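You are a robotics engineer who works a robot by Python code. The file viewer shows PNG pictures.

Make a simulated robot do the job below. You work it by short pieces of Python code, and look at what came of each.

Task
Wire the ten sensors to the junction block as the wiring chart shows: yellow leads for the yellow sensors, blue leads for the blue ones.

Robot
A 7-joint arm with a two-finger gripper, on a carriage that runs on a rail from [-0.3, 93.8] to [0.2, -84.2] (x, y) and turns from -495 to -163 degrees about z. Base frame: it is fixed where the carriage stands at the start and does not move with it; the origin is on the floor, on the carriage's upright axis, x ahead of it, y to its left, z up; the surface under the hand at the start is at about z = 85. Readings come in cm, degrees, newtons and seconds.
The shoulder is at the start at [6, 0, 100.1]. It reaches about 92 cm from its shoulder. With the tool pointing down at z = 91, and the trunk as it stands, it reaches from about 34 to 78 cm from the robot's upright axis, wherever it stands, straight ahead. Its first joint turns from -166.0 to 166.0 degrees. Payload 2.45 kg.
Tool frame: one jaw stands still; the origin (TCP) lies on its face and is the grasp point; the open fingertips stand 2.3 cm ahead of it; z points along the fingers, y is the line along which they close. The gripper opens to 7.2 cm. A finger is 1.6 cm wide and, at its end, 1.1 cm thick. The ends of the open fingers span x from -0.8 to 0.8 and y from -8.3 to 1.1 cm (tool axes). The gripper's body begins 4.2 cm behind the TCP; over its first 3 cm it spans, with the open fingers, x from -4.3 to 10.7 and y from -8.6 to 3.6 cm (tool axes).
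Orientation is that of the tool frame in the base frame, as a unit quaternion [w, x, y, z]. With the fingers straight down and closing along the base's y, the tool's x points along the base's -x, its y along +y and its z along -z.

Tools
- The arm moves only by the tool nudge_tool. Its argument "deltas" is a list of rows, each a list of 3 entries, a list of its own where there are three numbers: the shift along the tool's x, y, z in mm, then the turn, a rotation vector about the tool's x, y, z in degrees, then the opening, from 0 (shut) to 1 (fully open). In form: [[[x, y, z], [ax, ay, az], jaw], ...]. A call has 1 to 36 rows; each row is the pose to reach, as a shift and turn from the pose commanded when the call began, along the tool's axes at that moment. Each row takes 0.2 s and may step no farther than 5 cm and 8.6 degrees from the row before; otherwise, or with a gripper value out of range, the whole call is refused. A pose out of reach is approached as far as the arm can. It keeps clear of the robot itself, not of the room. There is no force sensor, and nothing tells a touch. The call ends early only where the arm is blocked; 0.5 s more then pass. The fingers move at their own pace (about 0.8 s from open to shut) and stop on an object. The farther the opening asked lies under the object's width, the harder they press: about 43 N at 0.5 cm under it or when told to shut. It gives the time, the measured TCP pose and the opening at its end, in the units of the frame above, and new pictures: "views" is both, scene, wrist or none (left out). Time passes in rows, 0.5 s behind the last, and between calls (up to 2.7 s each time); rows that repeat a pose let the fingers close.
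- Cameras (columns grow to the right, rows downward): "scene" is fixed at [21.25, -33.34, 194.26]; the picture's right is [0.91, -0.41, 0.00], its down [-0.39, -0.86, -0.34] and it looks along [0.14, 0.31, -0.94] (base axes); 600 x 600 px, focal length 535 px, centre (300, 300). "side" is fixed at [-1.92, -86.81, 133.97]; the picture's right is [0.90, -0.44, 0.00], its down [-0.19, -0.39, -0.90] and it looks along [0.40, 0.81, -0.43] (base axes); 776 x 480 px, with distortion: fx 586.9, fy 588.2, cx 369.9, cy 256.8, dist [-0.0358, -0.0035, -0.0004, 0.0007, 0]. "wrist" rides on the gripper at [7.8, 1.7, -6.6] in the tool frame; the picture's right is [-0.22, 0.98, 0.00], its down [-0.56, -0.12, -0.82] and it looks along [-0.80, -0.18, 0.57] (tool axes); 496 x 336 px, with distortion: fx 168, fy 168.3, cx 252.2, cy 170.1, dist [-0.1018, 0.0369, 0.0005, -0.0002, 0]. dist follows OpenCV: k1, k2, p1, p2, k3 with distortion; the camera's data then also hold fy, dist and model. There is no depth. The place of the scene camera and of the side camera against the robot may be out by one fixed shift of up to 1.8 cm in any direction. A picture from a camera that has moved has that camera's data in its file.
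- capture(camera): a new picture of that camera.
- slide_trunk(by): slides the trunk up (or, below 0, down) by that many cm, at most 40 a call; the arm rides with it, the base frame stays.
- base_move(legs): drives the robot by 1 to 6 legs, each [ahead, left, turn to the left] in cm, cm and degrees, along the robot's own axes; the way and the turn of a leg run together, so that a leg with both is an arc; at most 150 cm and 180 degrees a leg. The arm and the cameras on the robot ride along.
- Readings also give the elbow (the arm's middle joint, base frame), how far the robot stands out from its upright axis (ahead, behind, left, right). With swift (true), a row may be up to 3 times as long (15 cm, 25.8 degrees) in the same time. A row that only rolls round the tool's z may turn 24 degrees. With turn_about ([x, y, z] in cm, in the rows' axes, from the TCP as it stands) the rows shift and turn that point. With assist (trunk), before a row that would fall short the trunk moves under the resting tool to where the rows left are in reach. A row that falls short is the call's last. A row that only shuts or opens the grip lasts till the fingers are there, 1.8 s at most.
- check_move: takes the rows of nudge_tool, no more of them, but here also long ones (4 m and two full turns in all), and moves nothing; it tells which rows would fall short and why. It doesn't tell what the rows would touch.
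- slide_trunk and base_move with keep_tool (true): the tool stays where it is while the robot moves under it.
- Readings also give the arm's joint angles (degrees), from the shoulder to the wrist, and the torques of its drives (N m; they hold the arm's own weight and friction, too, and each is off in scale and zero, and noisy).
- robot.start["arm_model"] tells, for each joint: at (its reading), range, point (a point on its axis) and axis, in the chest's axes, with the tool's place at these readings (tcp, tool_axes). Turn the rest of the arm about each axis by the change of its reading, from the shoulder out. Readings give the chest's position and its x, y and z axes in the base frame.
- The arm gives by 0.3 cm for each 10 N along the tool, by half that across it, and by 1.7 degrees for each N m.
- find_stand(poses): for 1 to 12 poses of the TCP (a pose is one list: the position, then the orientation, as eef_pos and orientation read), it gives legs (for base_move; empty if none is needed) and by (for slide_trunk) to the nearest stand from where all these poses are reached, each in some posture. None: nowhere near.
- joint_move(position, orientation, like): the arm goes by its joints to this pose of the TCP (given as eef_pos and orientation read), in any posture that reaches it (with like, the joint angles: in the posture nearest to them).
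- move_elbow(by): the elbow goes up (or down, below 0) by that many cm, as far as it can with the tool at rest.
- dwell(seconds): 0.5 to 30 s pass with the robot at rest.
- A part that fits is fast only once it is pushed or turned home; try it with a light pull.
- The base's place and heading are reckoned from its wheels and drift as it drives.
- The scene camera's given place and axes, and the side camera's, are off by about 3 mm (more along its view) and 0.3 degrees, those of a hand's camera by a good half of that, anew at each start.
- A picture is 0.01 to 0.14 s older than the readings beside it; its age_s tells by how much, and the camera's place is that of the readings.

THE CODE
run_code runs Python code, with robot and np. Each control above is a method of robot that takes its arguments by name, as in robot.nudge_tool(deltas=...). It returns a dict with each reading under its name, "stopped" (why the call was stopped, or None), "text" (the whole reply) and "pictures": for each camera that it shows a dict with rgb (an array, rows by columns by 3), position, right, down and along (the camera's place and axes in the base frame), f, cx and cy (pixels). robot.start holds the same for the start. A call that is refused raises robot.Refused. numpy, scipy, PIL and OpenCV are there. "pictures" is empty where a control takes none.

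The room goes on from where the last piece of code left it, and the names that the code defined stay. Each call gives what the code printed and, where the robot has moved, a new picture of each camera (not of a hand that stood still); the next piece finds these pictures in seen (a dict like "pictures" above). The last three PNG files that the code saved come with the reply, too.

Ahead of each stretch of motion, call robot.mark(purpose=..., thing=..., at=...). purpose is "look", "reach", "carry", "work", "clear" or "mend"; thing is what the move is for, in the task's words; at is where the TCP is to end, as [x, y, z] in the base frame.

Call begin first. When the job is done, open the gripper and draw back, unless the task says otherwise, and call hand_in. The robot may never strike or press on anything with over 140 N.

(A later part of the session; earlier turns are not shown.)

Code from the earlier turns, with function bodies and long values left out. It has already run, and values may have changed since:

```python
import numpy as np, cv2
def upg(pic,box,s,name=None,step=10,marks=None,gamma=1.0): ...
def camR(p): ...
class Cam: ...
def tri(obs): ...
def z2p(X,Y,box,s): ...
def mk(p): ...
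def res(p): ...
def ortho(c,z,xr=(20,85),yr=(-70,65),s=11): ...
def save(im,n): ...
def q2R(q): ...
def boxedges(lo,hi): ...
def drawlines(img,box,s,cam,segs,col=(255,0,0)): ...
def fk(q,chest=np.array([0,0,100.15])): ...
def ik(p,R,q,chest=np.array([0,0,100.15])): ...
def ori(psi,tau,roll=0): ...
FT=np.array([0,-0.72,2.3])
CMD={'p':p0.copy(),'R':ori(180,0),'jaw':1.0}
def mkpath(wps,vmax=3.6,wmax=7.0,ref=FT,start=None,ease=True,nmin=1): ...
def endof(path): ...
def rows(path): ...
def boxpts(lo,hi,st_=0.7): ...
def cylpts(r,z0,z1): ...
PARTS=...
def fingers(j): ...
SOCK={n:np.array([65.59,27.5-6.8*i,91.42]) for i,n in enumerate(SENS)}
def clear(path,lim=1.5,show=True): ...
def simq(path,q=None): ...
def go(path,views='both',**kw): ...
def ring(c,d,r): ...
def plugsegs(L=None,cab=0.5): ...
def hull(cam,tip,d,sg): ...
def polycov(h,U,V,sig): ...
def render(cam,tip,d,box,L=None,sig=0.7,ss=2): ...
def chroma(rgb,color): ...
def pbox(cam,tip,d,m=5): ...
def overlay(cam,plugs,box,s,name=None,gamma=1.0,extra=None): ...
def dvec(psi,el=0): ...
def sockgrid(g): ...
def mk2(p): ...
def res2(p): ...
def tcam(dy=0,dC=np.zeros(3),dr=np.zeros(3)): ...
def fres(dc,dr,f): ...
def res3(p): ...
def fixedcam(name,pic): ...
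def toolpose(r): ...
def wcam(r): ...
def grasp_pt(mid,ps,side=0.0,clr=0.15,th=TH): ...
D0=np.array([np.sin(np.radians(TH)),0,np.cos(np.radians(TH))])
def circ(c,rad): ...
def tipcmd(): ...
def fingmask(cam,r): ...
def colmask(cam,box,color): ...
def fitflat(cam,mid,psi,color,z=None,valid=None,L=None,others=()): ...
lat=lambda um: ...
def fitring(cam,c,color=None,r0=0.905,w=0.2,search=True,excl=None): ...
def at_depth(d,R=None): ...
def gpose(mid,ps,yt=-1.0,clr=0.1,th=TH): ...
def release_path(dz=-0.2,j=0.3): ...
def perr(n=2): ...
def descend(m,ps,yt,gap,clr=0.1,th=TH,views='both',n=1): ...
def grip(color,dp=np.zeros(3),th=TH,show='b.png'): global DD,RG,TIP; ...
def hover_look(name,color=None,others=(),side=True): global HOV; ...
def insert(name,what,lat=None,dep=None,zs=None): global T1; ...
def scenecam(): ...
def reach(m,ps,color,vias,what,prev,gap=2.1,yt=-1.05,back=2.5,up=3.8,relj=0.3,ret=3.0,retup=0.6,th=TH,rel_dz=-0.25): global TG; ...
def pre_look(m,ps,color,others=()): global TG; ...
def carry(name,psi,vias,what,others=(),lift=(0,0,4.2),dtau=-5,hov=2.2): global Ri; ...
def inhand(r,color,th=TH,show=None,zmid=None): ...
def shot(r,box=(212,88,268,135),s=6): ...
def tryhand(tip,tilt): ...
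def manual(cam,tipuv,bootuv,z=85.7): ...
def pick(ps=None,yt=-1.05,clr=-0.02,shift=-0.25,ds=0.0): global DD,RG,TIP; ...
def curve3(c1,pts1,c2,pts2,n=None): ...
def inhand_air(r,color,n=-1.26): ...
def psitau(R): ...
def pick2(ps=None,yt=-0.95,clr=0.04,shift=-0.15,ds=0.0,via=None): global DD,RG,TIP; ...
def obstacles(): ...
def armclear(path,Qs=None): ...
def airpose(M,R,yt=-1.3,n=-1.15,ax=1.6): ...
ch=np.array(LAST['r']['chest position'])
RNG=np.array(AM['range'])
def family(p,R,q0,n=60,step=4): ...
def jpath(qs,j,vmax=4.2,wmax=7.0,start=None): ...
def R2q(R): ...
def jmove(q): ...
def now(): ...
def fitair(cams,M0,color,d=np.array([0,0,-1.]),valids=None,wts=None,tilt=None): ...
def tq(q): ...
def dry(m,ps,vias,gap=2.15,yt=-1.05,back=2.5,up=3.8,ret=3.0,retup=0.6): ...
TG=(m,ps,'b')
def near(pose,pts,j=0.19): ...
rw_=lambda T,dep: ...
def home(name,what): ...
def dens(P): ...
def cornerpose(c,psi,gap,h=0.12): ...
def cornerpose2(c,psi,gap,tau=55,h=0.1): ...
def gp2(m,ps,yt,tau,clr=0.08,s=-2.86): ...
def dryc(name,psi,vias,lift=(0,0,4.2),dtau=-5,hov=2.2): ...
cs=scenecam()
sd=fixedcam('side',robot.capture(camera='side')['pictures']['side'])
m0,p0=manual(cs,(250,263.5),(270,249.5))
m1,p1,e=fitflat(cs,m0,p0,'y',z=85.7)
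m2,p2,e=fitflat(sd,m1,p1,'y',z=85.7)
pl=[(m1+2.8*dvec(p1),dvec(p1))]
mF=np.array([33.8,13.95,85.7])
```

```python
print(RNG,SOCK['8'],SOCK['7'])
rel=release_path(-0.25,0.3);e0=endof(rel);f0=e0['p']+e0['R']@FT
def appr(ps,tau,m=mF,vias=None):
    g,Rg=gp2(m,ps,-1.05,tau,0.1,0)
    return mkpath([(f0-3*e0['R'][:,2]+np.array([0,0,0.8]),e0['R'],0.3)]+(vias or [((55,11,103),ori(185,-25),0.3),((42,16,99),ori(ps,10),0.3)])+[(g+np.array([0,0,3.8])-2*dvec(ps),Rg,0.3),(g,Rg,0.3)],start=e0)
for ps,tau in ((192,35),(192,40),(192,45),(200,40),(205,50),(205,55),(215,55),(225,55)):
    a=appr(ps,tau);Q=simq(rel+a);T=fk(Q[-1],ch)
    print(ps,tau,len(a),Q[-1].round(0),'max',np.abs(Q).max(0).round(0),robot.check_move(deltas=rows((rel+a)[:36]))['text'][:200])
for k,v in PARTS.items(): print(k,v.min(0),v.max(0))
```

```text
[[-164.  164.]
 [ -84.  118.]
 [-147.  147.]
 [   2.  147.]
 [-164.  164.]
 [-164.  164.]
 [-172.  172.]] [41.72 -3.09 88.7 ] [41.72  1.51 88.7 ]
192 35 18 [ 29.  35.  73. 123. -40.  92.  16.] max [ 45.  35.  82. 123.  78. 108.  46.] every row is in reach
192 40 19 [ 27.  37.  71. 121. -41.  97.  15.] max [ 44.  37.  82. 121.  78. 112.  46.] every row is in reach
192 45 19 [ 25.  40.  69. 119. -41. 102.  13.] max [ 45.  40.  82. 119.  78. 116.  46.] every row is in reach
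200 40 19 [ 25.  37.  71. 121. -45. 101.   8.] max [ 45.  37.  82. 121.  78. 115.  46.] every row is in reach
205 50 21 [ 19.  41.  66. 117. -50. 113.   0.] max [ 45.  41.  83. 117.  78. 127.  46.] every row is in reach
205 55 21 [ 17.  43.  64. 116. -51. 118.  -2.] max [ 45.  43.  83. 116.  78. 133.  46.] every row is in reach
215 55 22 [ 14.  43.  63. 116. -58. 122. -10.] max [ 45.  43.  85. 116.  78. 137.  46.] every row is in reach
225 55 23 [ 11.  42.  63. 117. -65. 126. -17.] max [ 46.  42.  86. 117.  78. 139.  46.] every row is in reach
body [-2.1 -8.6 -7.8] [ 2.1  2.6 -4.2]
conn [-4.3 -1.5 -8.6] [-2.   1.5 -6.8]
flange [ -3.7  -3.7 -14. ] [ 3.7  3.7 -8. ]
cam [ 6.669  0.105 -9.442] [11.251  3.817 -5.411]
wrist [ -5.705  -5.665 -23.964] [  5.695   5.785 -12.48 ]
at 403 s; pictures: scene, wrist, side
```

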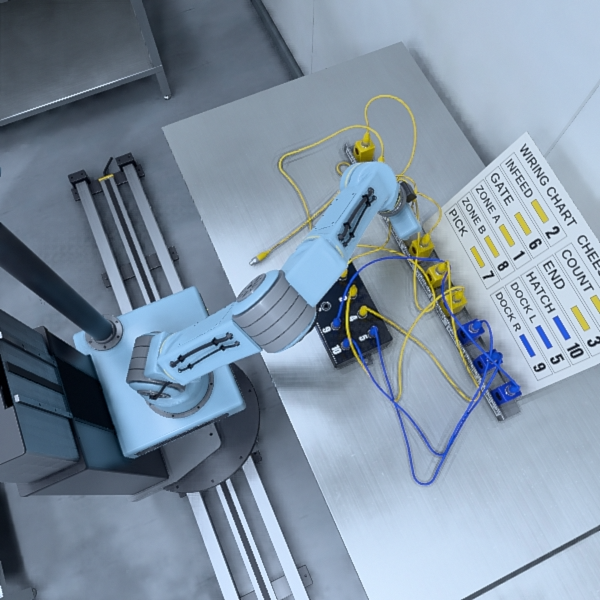

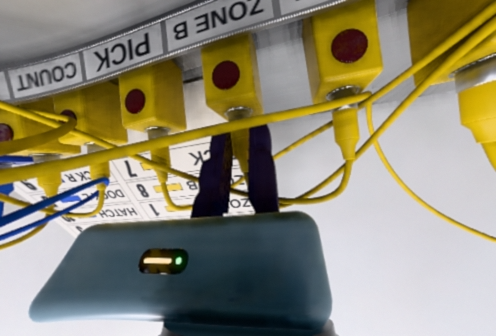

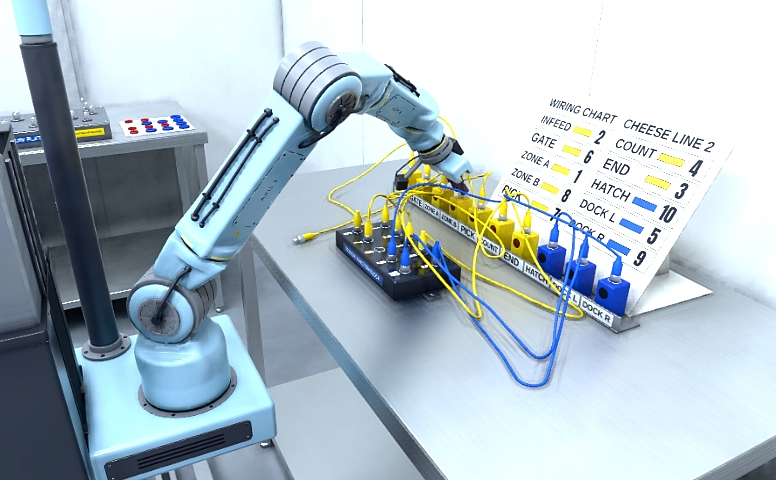

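```python
for tau in (40,43,45,48,55):
    th=90-tau;t=np.radians(th);d0=np.array([np.sin(t),0,np.cos(t)])
    g,Rg=gp2(mF,192,-0.72,tau,0.04,0 if False else -2.86)
    p=g-Rg@FT;tipw=mF+2.8*dvec(192);TIPt=Rg.T@(tipw-p)
    a0=appr(192,tau);q0=simq(rel+a0)[-1]
    st={'p':p,'R':Rg,'jaw':0}
    for psi in (178,188):
        Ri_=ori(psi,-th);S=SOCK['8']
        a=mkpath([(tipw+np.array([0,0,4.5]),ori(192,tau-5),0),((33,5,95),ori(186,-10),0),((37.5,-2.5,92.5),ori(psi,-th+5),0),(S+np.array([0,0,2.2]),Ri_,0),(S-np.array([0,0,1.0]),Ri_,0)],ref=TIPt,start=st)
        Q=simq(a,q0)
        print(tau,psi,TIPt.round(2),Q[-1].round(0),'maxJ4',Q[:,3].max().round(0),{k:v for k,v in clear(a[2:],2.5,False).items()})
        print('   grasp',clear([(p,Rg,0.3)],3,False))
```

```text
40 178 [ 1.88 -0.72  3.56] [ 108.   23.  119.  152. -127.   32.  106.] maxJ4 152.0 {('fing', 'plug_9'): (1.6, 15), ('fing', 'plug_7'): (1.51, 15), ('fing', 'block'): (0.63, 15), ('cam', 'table'): (2.45, 15)}
   grasp {('body', 'block'): (0.38, 0), ('body', 'plug_6'): (0.55, 0), ('fing', 'table'): (0.04, 0), ('fing', 'block'): (2.82, 0)}
40 188 [ 1.88 -0.72  3.56] [ 104.   33.  115.  151. -123.   31.   90.] maxJ4 151.0 {('fing', 'plug_9'): (1.43, 15), ('fing', 'plug_7'): (1.68, 14), ('fing', 'block'): (0.63, 15), ('cam', 'table'): (2.45, 15)}
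   grasp {('body', 'block'): (0.38, 0), ('body', 'plug_6'): (0.55, 0), ('fing', 'table'): (0.04, 0), ('fing', 'block'): (2.82, 0)}
43 178 [ 1.81 -0.72  3.69] [ 111.   22.  121.  150. -117.   28.  100.] maxJ4 150.0 {('fing', 'plug_9'): (1.59, 14), ('fing', 'plug_7'): (1.5, 14), ('fing', 'block'): (0.69, 15)}
   grasp {('body', 'block'): (0.11, 0), ('body', 'plug_6'): (0.55, 0), ('fing', 'table'): (0.04, 0), ('fing', 'block'): (2.82, 0)}
43 188 [ 1.81 -0.72  3.69] [ 106.   30.  116.  149. -113.   26.   84.] maxJ4 149.0 {('fing', 'plug_9'): (1.43, 15), ('fing', 'plug_7'): (1.66, 14), ('fing', 'block'): (0.69, 15)}
   grasp {('body', 'block'): (0.11, 0), ('body', 'plug_6'): (0.55, 0), ('fing', 'table'): (0.04, 0), ('fing', 'block'): (2.82, 0)}
45 178 [ 1.76 -0.72  3.78] [ 113.   21.  122.  149. -109.   25.   94.] maxJ4 149.0 {('body', 'plug_6'): (2.32, 0), ('fing', 'plug_9'): (1.59, 14), ('fing', 'plug_7'): (1.5, 14), ('fing', 'block'): (0.73, 15)}
   grasp {('body', 'block'): (-0.08, 0), ('body', 'plug_6'): (0.55, 0), ('fing', 'table'): (0.04, 0), ('fing', 'block'): (2.81, 0)}
45 188 [ 1.76 -0.72  3.78] [ 108.   28.  117.  148. -105.   23.   78.] maxJ4 148.0 {('body', 'plug_6'): (2.29, 0), ('fing', 'plug_9'): (1.43, 15), ('fing', 'plug_7'): (1.65, 15), ('fing', 'block'): (0.73, 15)}
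   grasp {('body', 'block'): (-0.08, 0), ('body', 'plug_6'): (0.55, 0), ('fing', 'table'): (0.04, 0), ('fing', 'block'): (2.81, 0)}
48 178 [ 1.68 -0.72  3.92] [114.  20. 122. 147. -96.  23.  82.] maxJ4 147.0 {('body', 'plug_6'): (2.0, 0), ('fing', 'plug_9'): (1.59, 14), ('fing', 'plug_7'): (1.5, 14), ('fing', 'block'): (0.79, 15)}
   grasp {('body', 'block'): (-0.38, 0), ('body', 'plug_6'): (0.55, 0), ('fing', 'table'): (0.04, 0), ('fing', 'block'): (2.82, 0)}
48 188 [ 1.68 -0.72  3.92] [108.  28. 117. 146. -92.  24.  65.] maxJ4 146.0 {('body', 'plug_6'): (1.96, 0), ('fing', 'plug_9'): (1.43, 15), ('fing', 'plug_7'): (1.63, 14), ('fing', 'block'): (0.79, 15)}
   grasp {('body', 'block'): (-0.38, 0), ('body', 'plug_6'): (0.55, 0), ('fing', 'table'): (0.04, 0), ('fing', 'block'): (2.82, 0)}
55 178 [ 1.46 -0.72  4.21] [107.  22. 118. 142. -74.  31.  57.] maxJ4 142.0 {('body', 'plug_6'): (1.32, 0), ('fing', 'plug_9'): (1.58, 15), ('fing', 'plug_7'): (1.5, 15), ('fing', 'block'): (0.94, 15)}
   grasp {('body', 'table'): (2.7, 0), ('body', 'block'): (-1.1, 0), ('body', 'plug_1'): (2.94, 0), ('body', 'plug_6'): (0.55, 0), ('conn', 'table'): (2.39, 0), ('fing', 'table'): (0.04, 0), ('fing', 'block'): (2.81, 0)}
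55 188 [ 1.46 -0.72  4.21] [102.  30. 115. 142. -75.  34.  45.] maxJ4 142.0 {('body', 'plug_6'): (1.28, 0), ('fing', 'plug_9'): (1.43, 15), ('fing', 'plug_7'): (1.6, 15), ('fing', 'block'): (0.94, 15)}
   grasp {('body', 'table'): (2.7, 0), ('body', 'block'): (-1.1, 0), ('body', 'plug_1'): (2.94, 0), ('body', 'plug_6'): (0.55, 0), ('conn', 'table'): (2.39, 0), ('fing', 'table'): (0.04, 0), ('fing', 'block'): (2.81, 0)}
at 403 s; pictures: none, as the robot has not moved
```

```python
J=2.15/7.2
g,Rg=gp2(mF,194,-1.05,30,0.1,-3.2);pre=g+np.array([0,0,3.6])-1.2*dvec(194)
rel=release_path(-0.25,0.3);e0=endof(rel);f0=e0['p']+e0['R']@FT
a=mkpath([(f0-3*e0['R'][:,2]+np.array([0,0,0.8]),e0['R'],0.3),((57,9.5,102.5),ori(182,-27),0.3),((43,14.5,99),ori(191,8),0.3),(pre,Rg,0.3)],start=e0)
o=clear(a[2:],2.5);t=robot.check_move(deltas=rows(rel+a))['text'];print(t,simq(rel+a)[-1].round(0))
for p,R,j in a: print((p+R@FT).round(1),(p+PARTS['cam']@R.T)[:,2].min().round(1),(p+R@np.array([7.8,1.7,-6.6])).round(1))
assert 'every row' in t and all(v[0]>0.4 for v in o.values())
robot.mark(purpose='clear',thing='yellow lead in sensor ZONE B',at=[float(v) for v in a[2][0]])
go(rel,views='none')
robot.mark(purpose='reach',thing='yellow lead of ZONE B, free plug',at=[float(v) for v in g-Rg@FT])
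go(a);pre_look(mF,192,'y')
```

```text
rows 14 near: {('body', 'plug_6'): (1.39, 13)}
every row is in reach [ 28.  34.  74. 114. -46. 100.  11.]
[65.5  7.6 93.4] 94.6 [54.1 10.4 96.2]
[64.4  7.6 95.3] 96.5 [53.  10.4 98.2]
[62.6  7.9 98. ] 99.4 [ 51.2  10.6 101. ]
[ 60.5   8.4 100.5] 102.4 [ 49.2  10.9 104. ]
[ 57.8   9.3 102.4] 105.0 [ 46.7  11.4 106.5]
[ 54.7  10.4 102.4] 106.0 [ 43.9  12.2 107.5]
[ 52.   11.5 101.9] 106.8 [ 41.8  13.1 108.2]
[ 49.6  12.6 101.4] 107.4 [ 40.1  13.9 108.7]
[ 47.4  13.5 100.7] 107.8 [ 38.7  14.7 109. ]
[45.1 14.2 99.9] 107.9 [ 37.4  15.4 109.1]
[42.6 14.5 98.8] 107.7 [ 36.   15.6 108.8]
[40.1 14.5 96.9] 106.5 [ 34.6  15.7 107.5]
[37.9 14.5 94.3] 104.5 [ 33.4  15.9 105.4]
[36.1 14.5 91.6] 102.2 [ 32.5  16.1 103. ]
[35.  14.5 89.7] 100.5 [ 32.   16.2 101.3]
[34.6 14.5 89. ] 99.8 [ 31.8  16.3 100.6]
t 404.3 pos [64.56  8.27 94.57] err [ 0.057 -0.072  0.037] rot [-0.11 -0.06  0.04] gap 2.09 q [30.5, 33.9, 60.8, 97.7, -77.8, 51.9, 45.9] tq [0.13, -16.23, 3.71, -6.79, -0.52, -0.61, 0.21] chest 86.12 
t 408.1 pos [35.51 15.46 91.08] err [-0.032 -0.006  0.088] rot [0.05 0.15 0.02] gap 2.09 q [28.4, 34.0, 74.3, 113.4, -46.0, 100.4, 10.9] tq [0.42, -12.38, 3.1, -5.39, 0.21, 0.28, 0.27] chest 86.24 
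plug [33.938 13.829 85.7  ] 193.1 e 0.04 moved [ 0.138 -0.121]
at 408 s; pictures: scene, wrist, side, a.png
```

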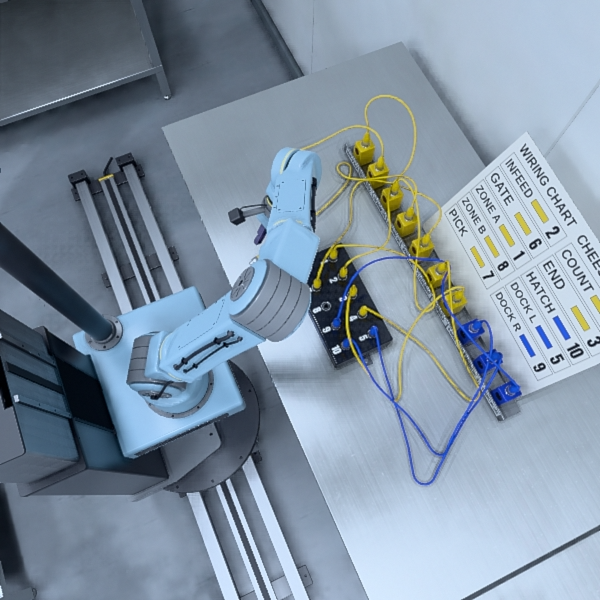

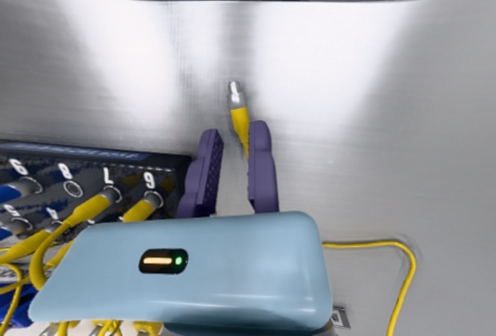

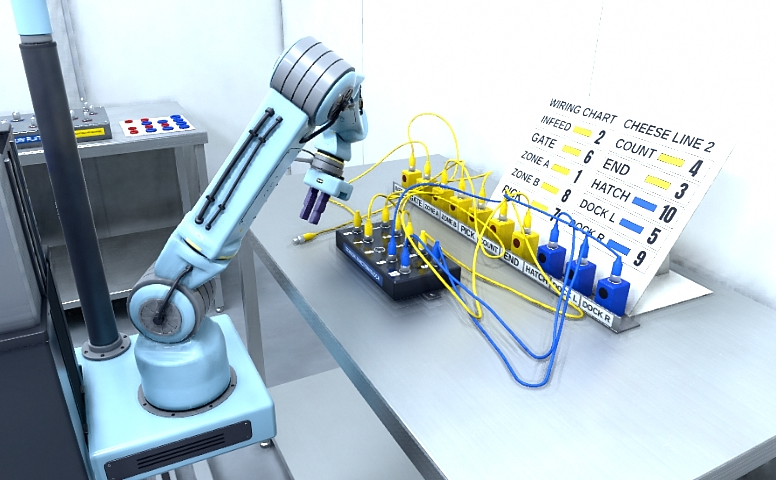

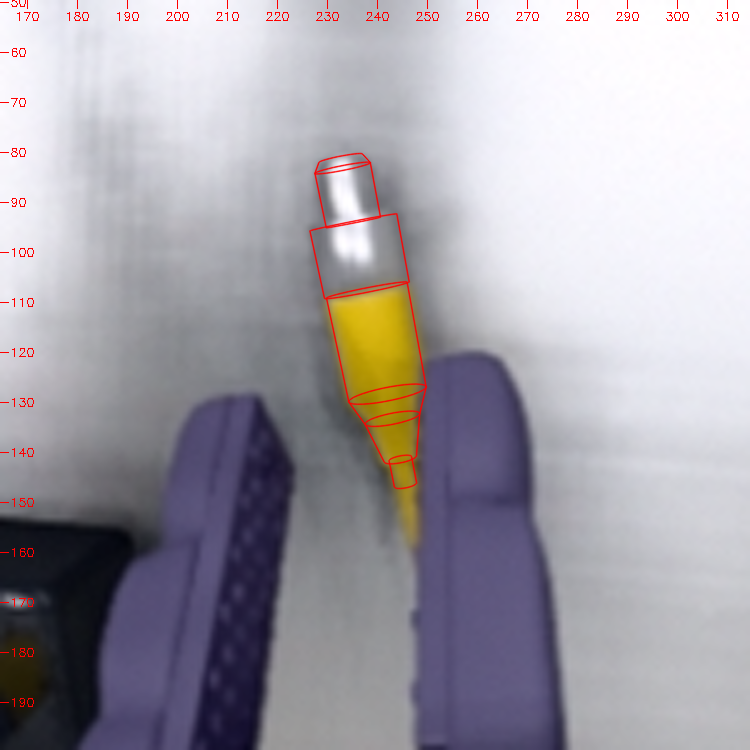

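```python
m,ps,_=TG;e=perr(2)*np.array([1,1,0.5]);J1_=1.64/7.2;J2_=1.98/7.2
def W(dm,ps,yt,tau,clr,s,j):
    g,R=gp2(m+np.array([dm[0],dm[1],0]),ps,yt,tau,clr,s);return (g-e,R,j)
a1=mkpath([W((0,0),193.5,-1.02,30,1.4,-3.3,0.3),W((0,0),193.5,-0.98,30,0.2,-3.2,0.3)],vmax=1.6)
w=W((0,0),194,-0.85,30,0.12,-3.2,J1_);a1+=[(w[0]-w[1]@FT,w[1],J1_)]
a2=mkpath([W((-0.15,0.35),209,-0.8,33,0.13,-3.15,J1_),W((-0.4,0.9),227,-0.8,42,0.14,-3.05,J1_),W((-0.4,0.9),227,-0.95,55,0.16,-2.86,J2_)],start=endof(a1),wmax=5.5)
a2=[(p,R,J1_ if j<J1_+0.012 else J2_) for p,R,j in a2]
a=a1+a2;o=clear(a,2.0);print([round(j*7.2,2) for p,R,j in a]);t=robot.check_move(deltas=rows(a))['text'];print(t)
assert 'every row' in t and all(v[0]>0.6 for k,v in o.items() if k[1]!='table')
robot.mark(purpose='reach',thing='yellow lead of ZONE B, free plug: steer it off the block corner to grip it',at=[float(v) for v in a[-1][0]])
r=go(a);pre_look(m+np.array([-0.4,0.9,0]),222,'y')
pm,Rm=toolpose(r);print('in tool',Rm.T@(TG[0]-pm),'axial',(Rm.T@(TG[0]-pm))@D0)
```

```text
rows 17 near: {('body', 'plug_6'): (0.73, 4), ('body', 'block'): (1.14, 7), ('fing', 'table'): (0.08, 4)}
[2.16, 2.16, 2.16, 2.16, 1.64, 1.64, 1.64, 1.64, 1.64, 1.64, 1.64, 1.64, 1.64, 1.64, 1.98, 1.98, 1.98]
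every row is in reach
t 411.9 pos [33.78 16.56 87.02] err [-0.091  0.072  0.021] rot [-0.06  0.34  0.12] gap 1.94 q [5.8, 44.7, 61.3, 110.8, -69.5, 131.5, -21.1] tq [0.0, -15.99, 3.35, -3.54, 0.19, 0.47, 0.37] chest 86.2 
plug [33.6   14.899 85.7  ] 214.1 e 0.09 moved [0.062 0.17 ]
in tool [-0.414 -1.003  1.81 ] axial 1.2448575721424506
at 412 s; pictures: scene, wrist, side, a.png
```

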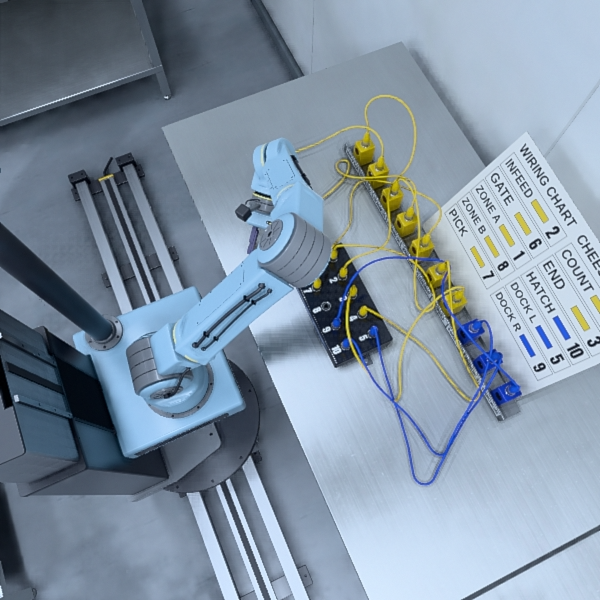

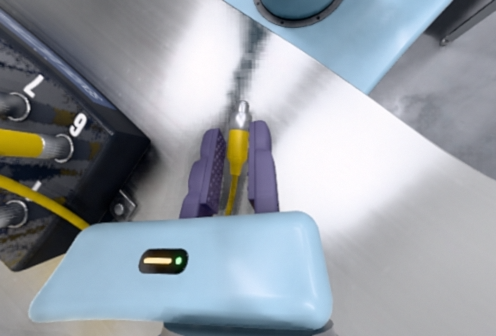

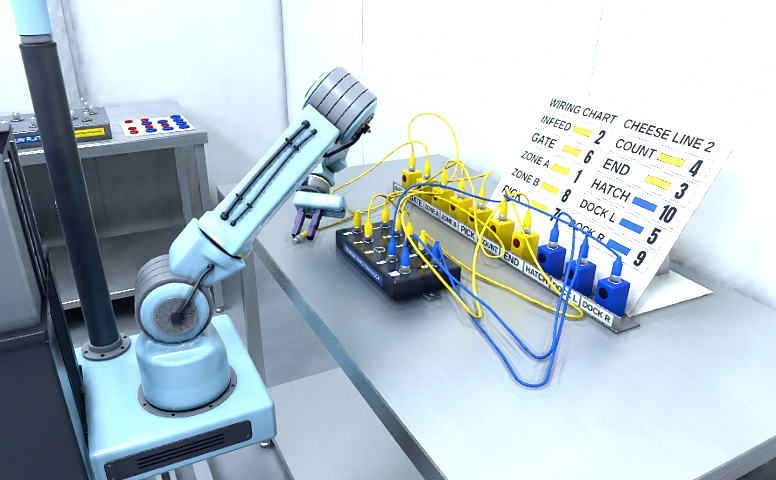

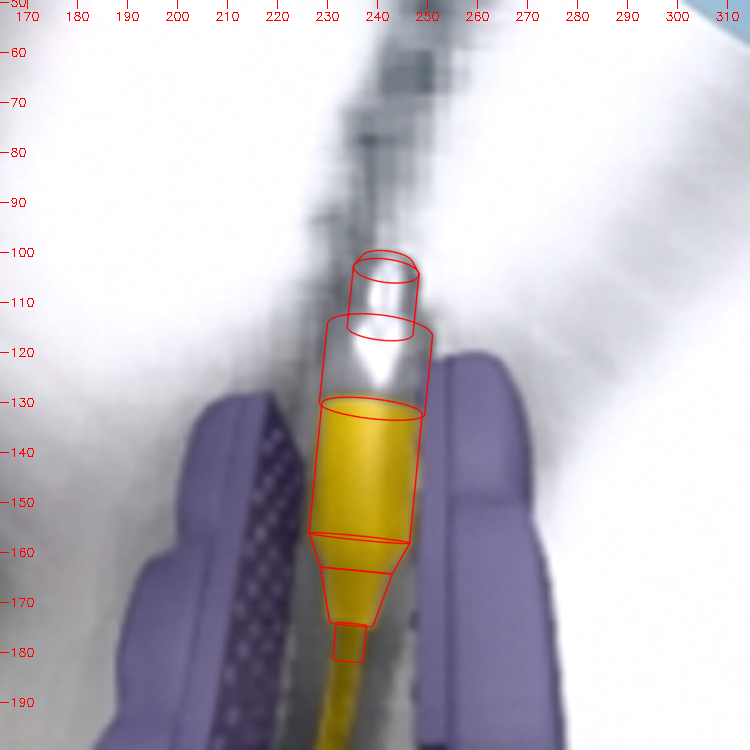

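```python
m,ps,color=TG;e=perr(2)*np.array([1,1,0.0])+np.array([0,0,0.1])
g,Rg=gp2(m,220,-0.95,55,0.1,-3.0);p1=g-e-Rg@FT;pc=p1-0.15*Rg[:,1]-np.array([0,0,0.04])
a=[(p1,Rg,J2_),(pc,Rg,J2_*0.8),(pc,Rg,0),(pc,Rg,0)];o=clear(a,2.0);print(pc,CMD['p'])
assert all(v[0]>0.6 for k,v in o.items() if k[1]!='table')
robot.mark(purpose='reach',thing='yellow lead of ZONE B, free plug',at=[float(v) for v in pc])
r=go(a,views='wrist');RG=r
TIP,DD=inhand(r,color,show='b.png');print('TIP',TIP)
cs=scenecam();sd=fixedcam('side',robot.capture(camera='side')['pictures']['side'])
save(np.hstack([upg(cs.rgb,(290,130,440,320),5),upg(sd.rgb,(320,130,470,320),5)]),'a.png')
```

```text
rows 4 near: {('fing', 'table'): (-0.04, 3)}
[34.45  16.541 86.835] [33.871 16.488 86.999]
t 413.5 pos [34.43 16.63 87.02] err [-0.02   0.089  0.185] rot [-0.07  0.12 -0.03] gap 1.32 q [7.5, 45.1, 60.5, 109.2, -65.2, 129.6, -16.8] tq [0.23, -15.87, 3.11, -3.51, 0.1, -0.21, 0.39] chest 86.2 
in hand mid [-0.308 -0.673  1.816] dir [0.574 0.02  0.819] e 0.06 tcp z 87.0 n -1.29 axial 1.31
TIP [ 1.298 -0.71   4.11 ]
at 414 s; pictures: scene, wrist, side, b.png, a.png
```

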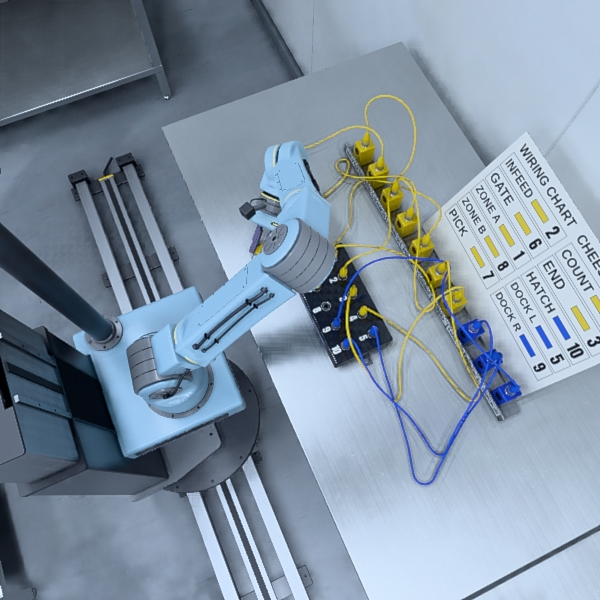

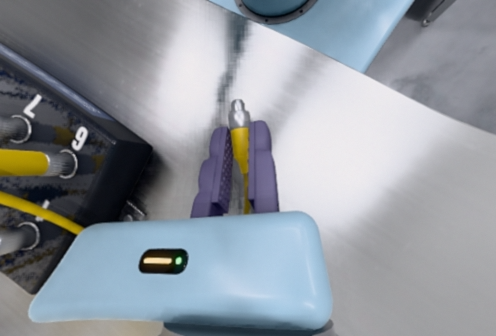

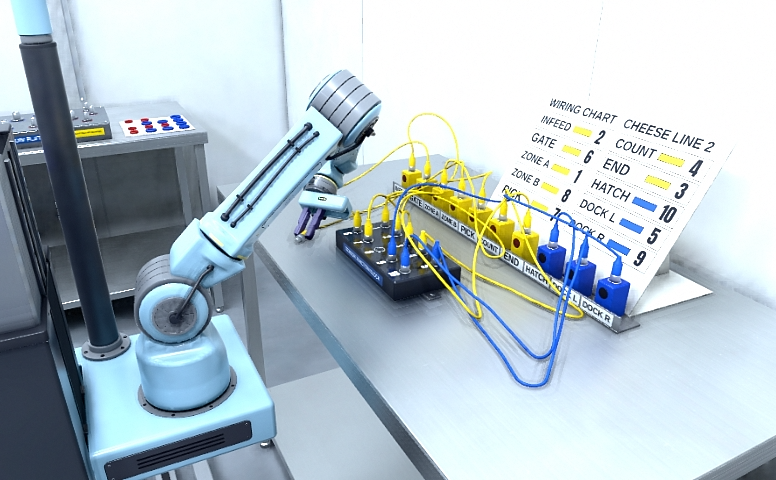

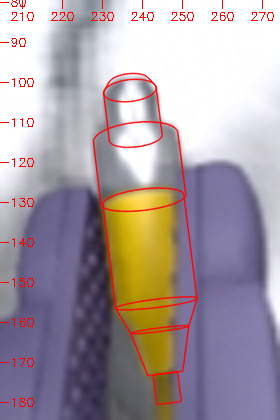

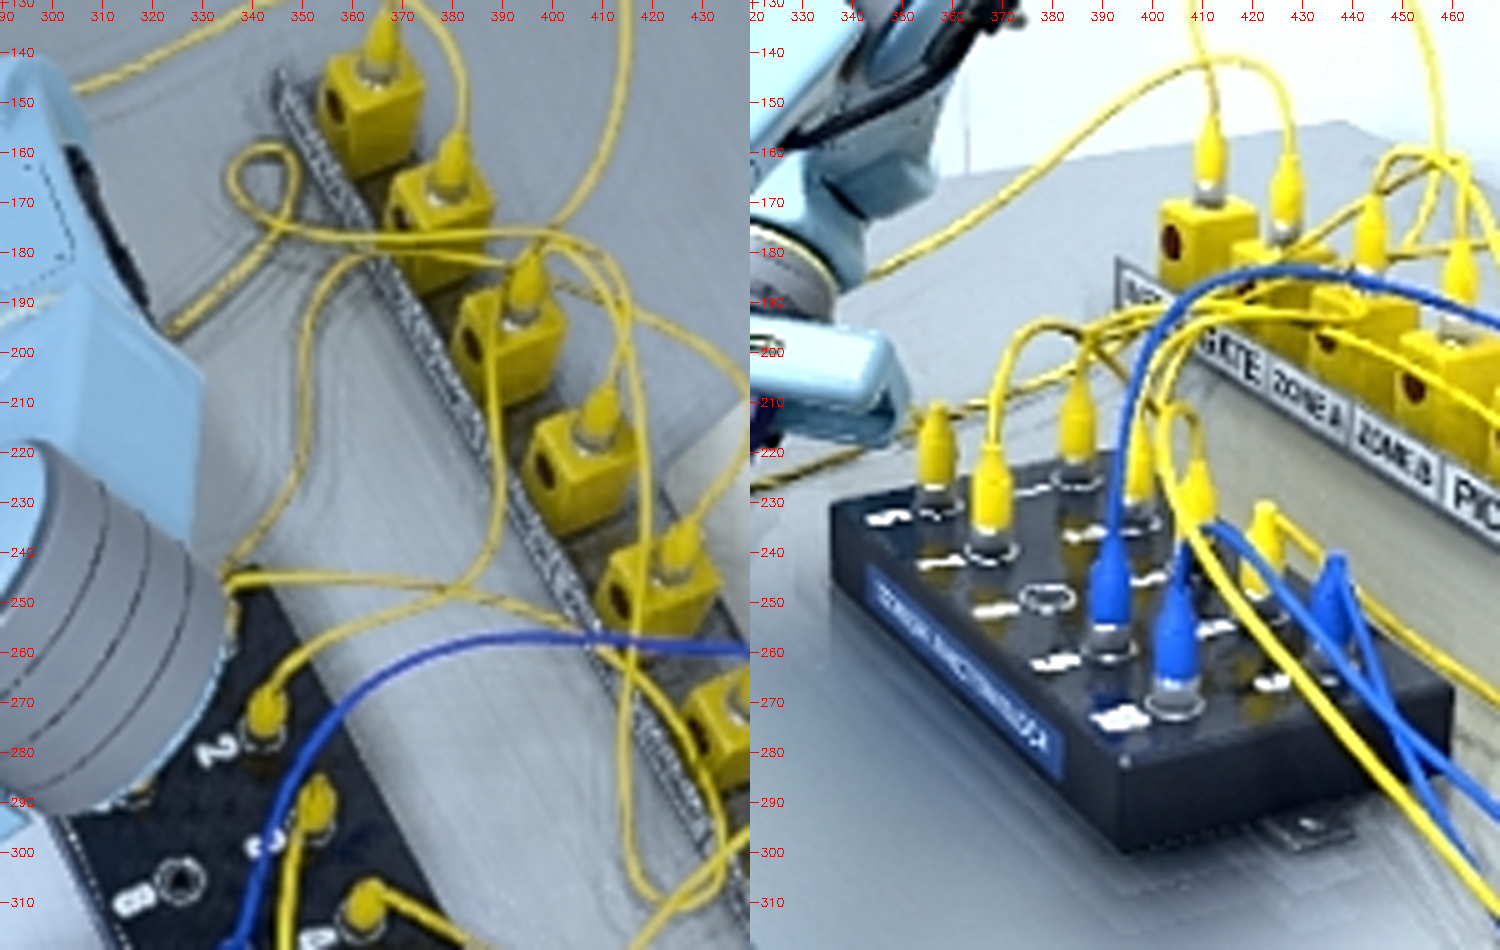

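```python
VC=[((32.5,9,95.5),ori(210,16)),((36,0,95.3),ori(188,-23)),((39.7,-2.9,92.2),ori(180,-34))]
a=dryc('8',179,VC,lift=(-0.3,0.2,4.5),dtau=-8)
```

```text
rows 18 near: {('fing', 'table'): (0.79, 0), ('fing', 'plug_9'): (2.07, 17), ('fing', 'plug_7'): (2.03, 17)}
[31.7 13.4 86.3] [  8.  44.  61. 109. -65. 130. -17.]
[31.5 13.5 88.3] [ 10.  41.  64. 109. -64. 130. -19.]
[31.5 13.5 90.8] [ 14.  35.  67. 109. -62. 127. -19.]
[31.6 12.8 92.5] [ 20.  30.  71. 109. -59. 122. -19.]
[31.8 11.9 93.8] [ 28.  25.  75. 110. -55. 117. -19.]
[32.1 10.8 94.8] [ 38.  20.  80. 111. -50. 111. -20.]
[32.4  9.5 95.4] [ 51.  14.  87. 113. -44. 103. -22.]
[32.7  8.3 95.5] [ 72.  11. 102. 116. -39.  95. -23.]
[33.   7.  95.5] [ 82.  16. 114. 118. -42.  90. -14.]
[33.4  5.7 95.5] [ 88.  21. 121. 121. -44.  85.  -6.]
[33.9  4.3 95.5] [ 94.  25. 126. 124. -47.  80.   1.]
[34.4  2.9 95.4] [ 98.  28. 130. 126. -49.  75.   7.]
[35.1  1.5 95.4] [103.  31. 133. 129. -52.  70.  14.]
[35.9  0.1 95.3] [107.  33. 135. 131. -55.  65.  20.]
[37.2 -1.4 94.5] [110.  33. 135. 135. -59.  57.  28.]
[39.2 -2.7 92.6] [113.  30. 132. 138. -64.  46.  39.]
[41.  -3.1 91.4] [112.  26. 127. 139. -66.  38.  44.]
[41.7 -3.1 90.9] [111.  24. 124. 139. -66.  36.  45.]
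at 414 s; pictures: none, as the robot has not moved
```

```python
carry('8',179,VC,'yellow lead of ZONE B to port 8',lift=(-0.3,0.2,4.5),dtau=-8)
```

```text
rows 18 near: {('fing', 'table'): (0.8, 0)}
every row is in reach [111.  24. 124. 138. -66.  36.  45.]
t 417.7 pos [40.5  -2.39 94.87] err [-0.063 -0.012 -0.08 ] rot [-0.3   0.09  0.06] gap 1.29 q [106.1, 27.6, 122.3, 138.5, -71.9, 41.0, 48.0] tq [-0.09, -4.02, 2.24, -7.22, -0.41, -0.53, 0.33] chest 86.22 
  8 [41.654 -3.078 88.7  ] d [-0.066  0.012] r 0.897 e 19.7
tip [41.79  -3.119 90.824] socket-tip [-0.137  0.041 -2.124] lat 0.049 depth -0.137
at 418 s; pictures: scene, wrist, side, a.png
```

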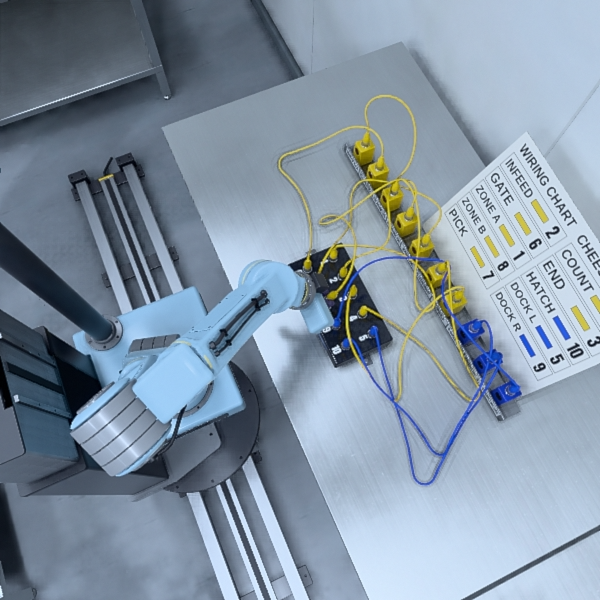

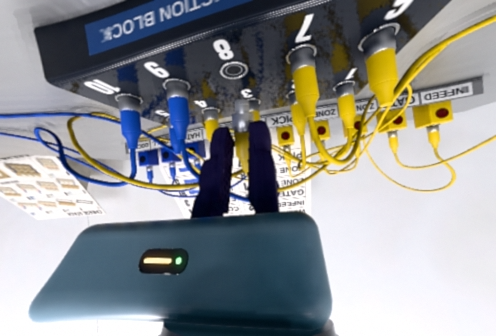

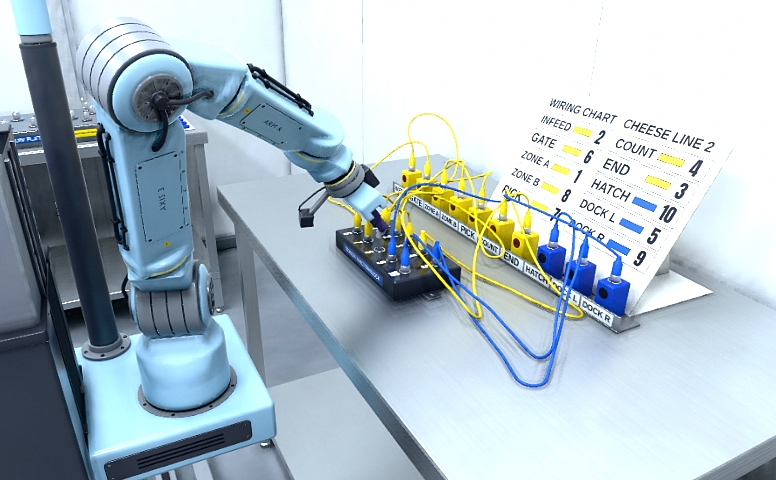

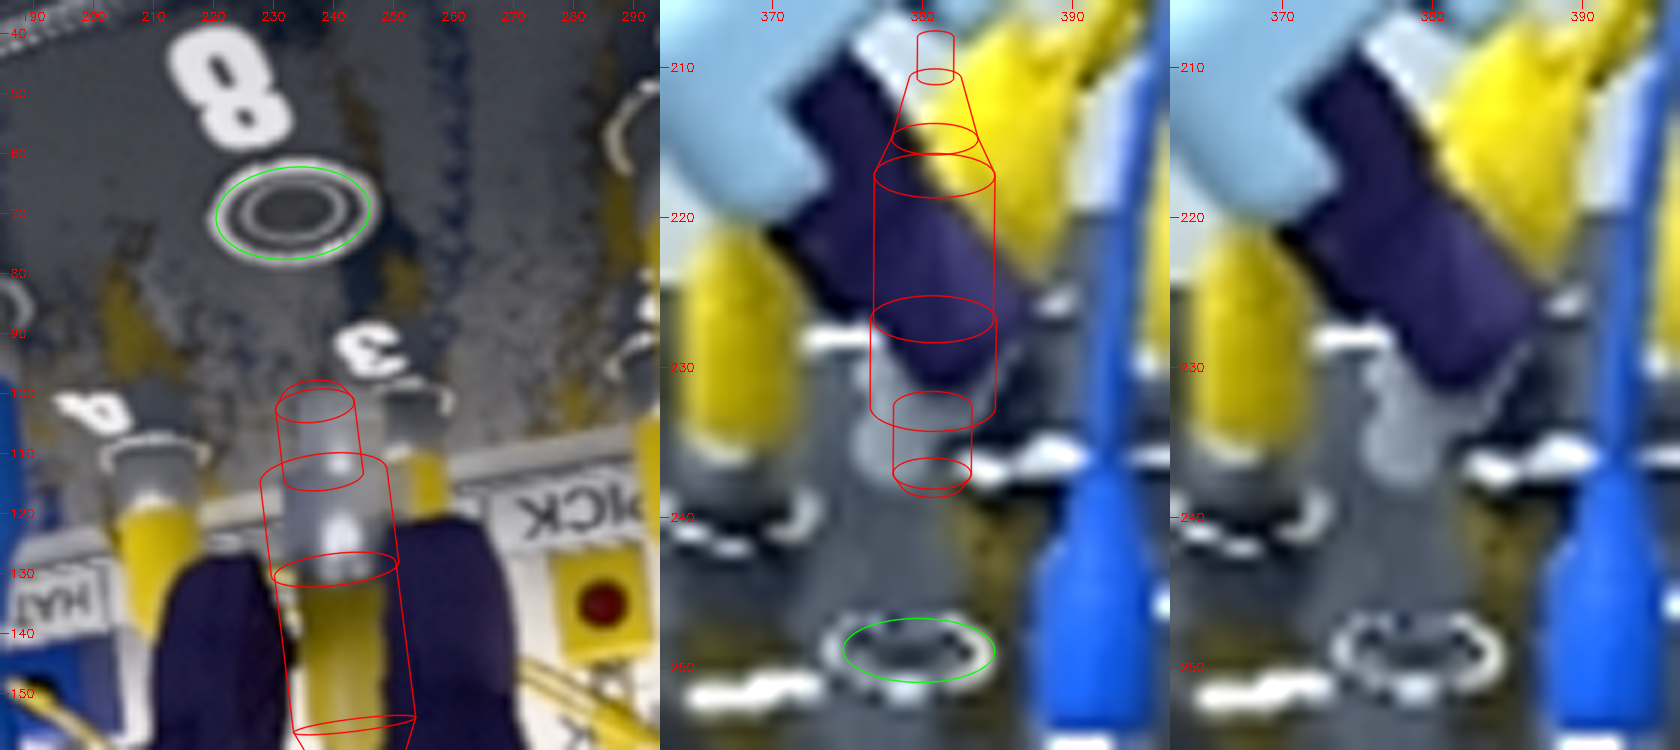

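```python
r=now();cw=wcam(r);cs=scenecam();sd=fixedcam('side',robot.capture(camera='side')['pictures']['side'])
save(np.hstack([upg(cs.rgb,(280,160,430,330),6),upg(sd.rgb,(320,150,470,320),6)]),'a.png')
save(np.hstack([upg(cw.rgb,(205,85,280,215),7,gamma=0.7),upg(sd.rgb,(360,185,410,255),13,gamma=0.8)]),'b.png')
save(cv2.resize(cw.rgb,None,fx=3,fy=3,interpolation=cv2.INTER_CUBIC),'c.png')
```

```text
at 418 s; pictures: a.png, b.png, c.png
```

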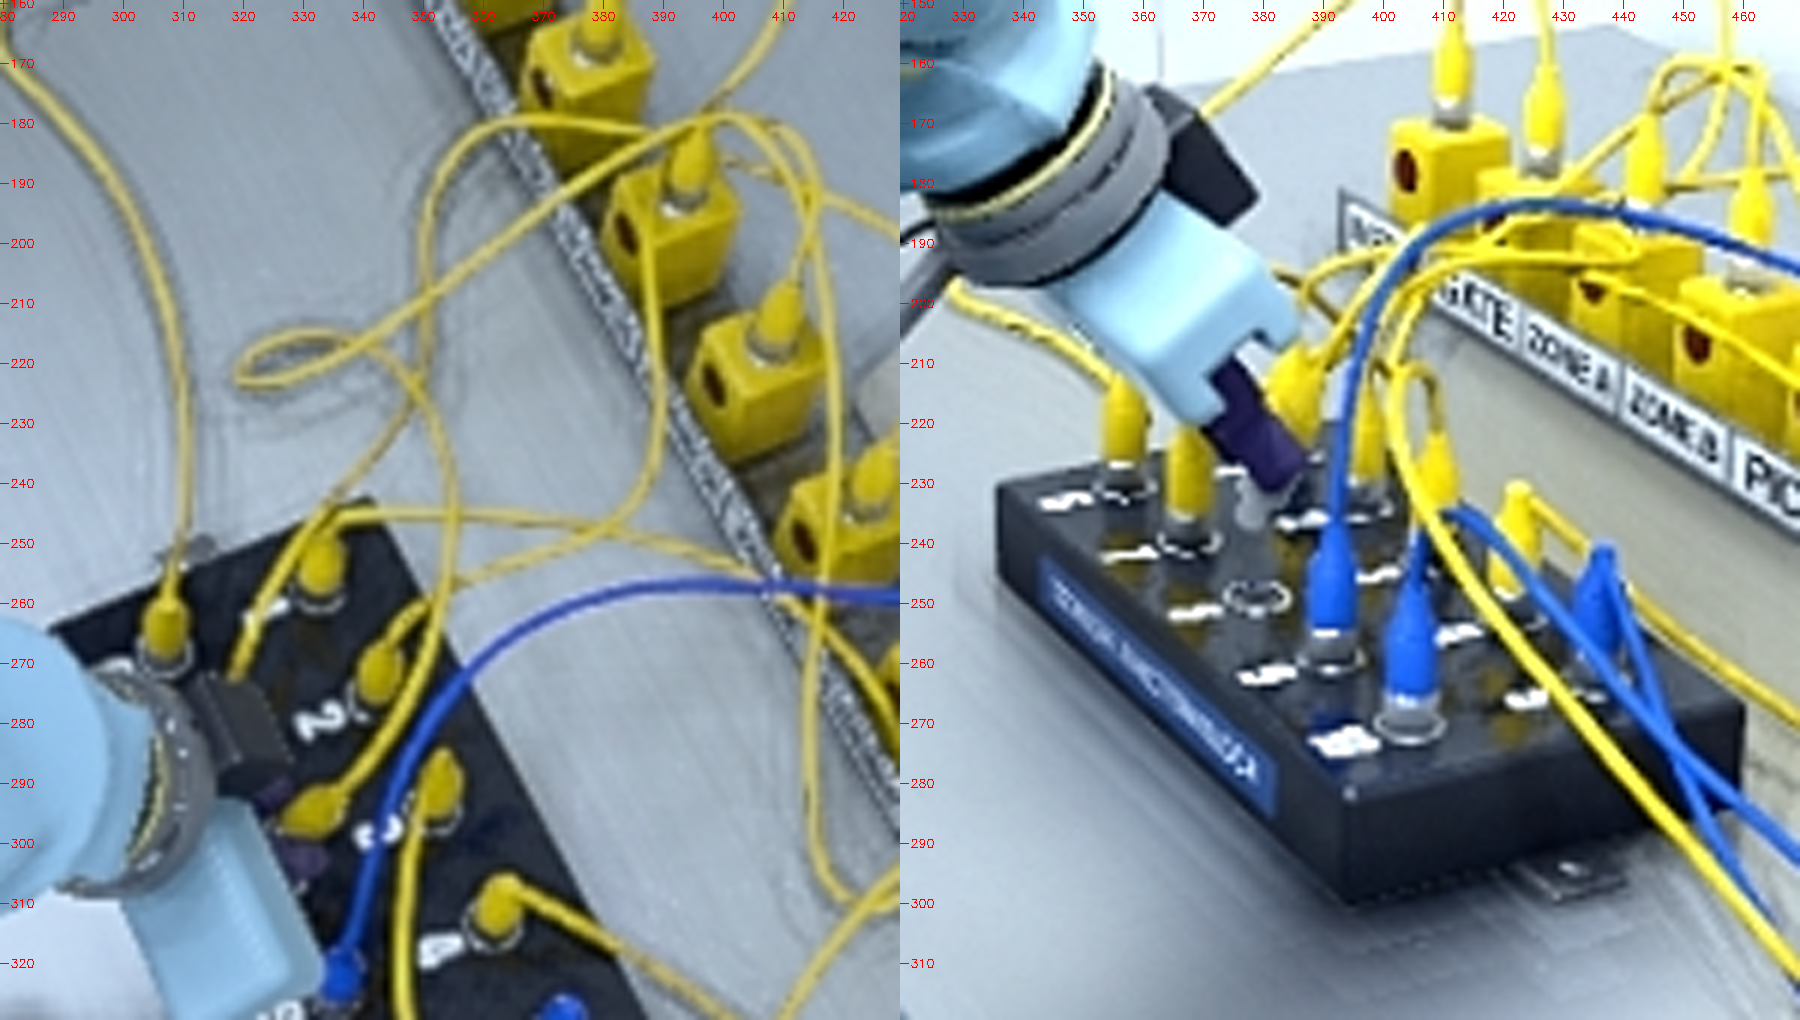

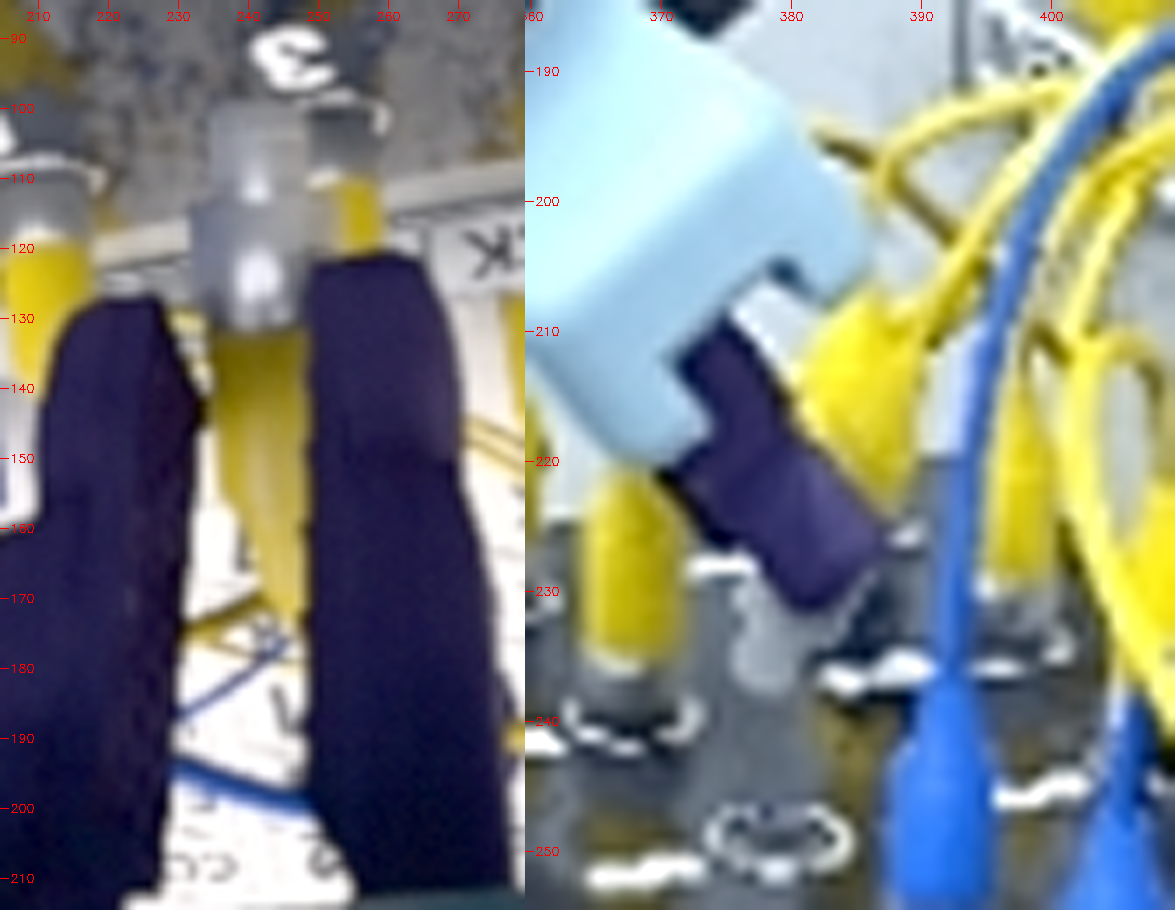

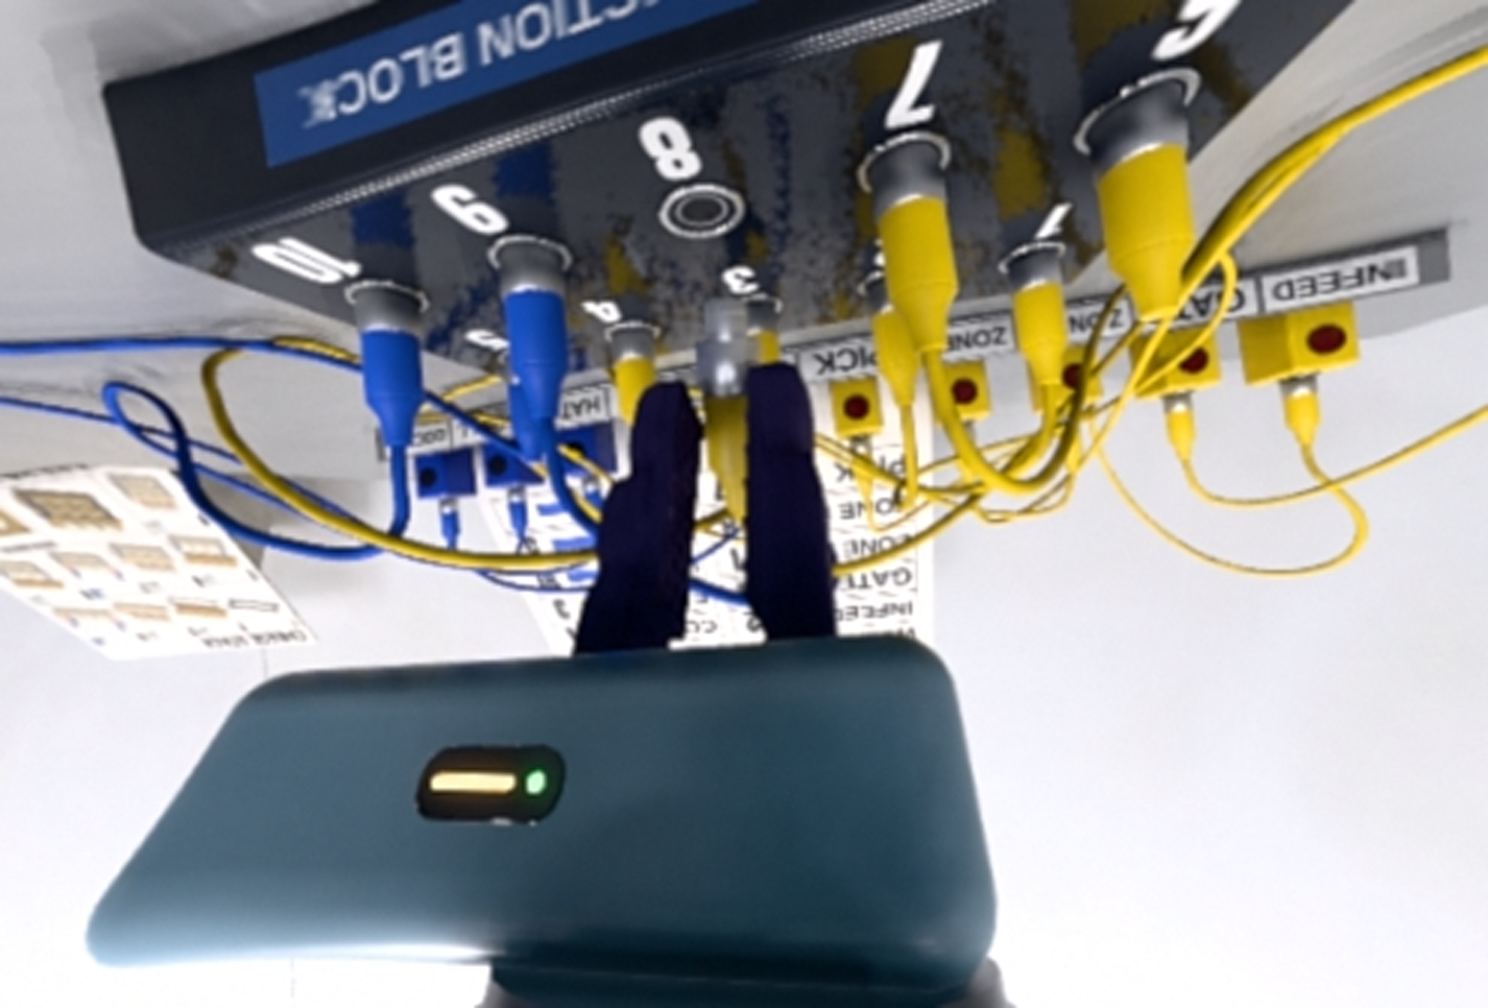

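```python
print(plugsegs())
pm,Rm=toolpose(r)
tipw=tri([(sd,(378.2,236.4)),(cw,(241.2,100.5))]);bootw=tri([(sd,(389.3,211)),(cs,(336.8,292))]);bootw2=tri([(cw,(246,174)),(cs,(336.8,292))]);bootw3=tri([(cw,(246,174)),(sd,(389.3,211))])
print(tipw,bootw,bootw2,bootw3)
d=tipw-(bootw+bootw2+bootw3)/3;print(np.linalg.norm(d));d/=np.linalg.norm(d);print(d,Rm.T@d,Rm.T@(tipw-pm))
def show3(tip,d,name='a.png'):
    save(np.hstack([overlay(cw,[(tip,d)],(210,90,275,190),9,gamma=0.7),overlay(sd,[(tip,d)],(365,200,400,260),15,gamma=0.8),overlay(cs,[(tip,d)],(315,275,345,320),20)]),name)
show3(tipw,d)
```

```text
[(0, 0.15, 0.36, 0.46, 0), (0.15, 1.0, 0.46, 0.46, 0), (1.0, 2.1, 0.735, 0.735, 0), (2.1, 3.9, 0.7, 0.7, 1), (3.9, 4.35, 0.7, 0.5, 1), (4.35, 5.1, 0.5, 0.3, 1), (5.1, 5.6, 0.21, 0.21, 1)]
[41.499 -2.749 91.029] [43.342 -3.445 95.73 ] [43.349 -3.504 95.997] [43.241 -3.481 95.894]
5.223762637223438
[-0.347  0.139 -0.928] [0.815 0.138 0.562] [ 1.424 -0.346  3.77 ]
at 418 s; pictures: a.png
```

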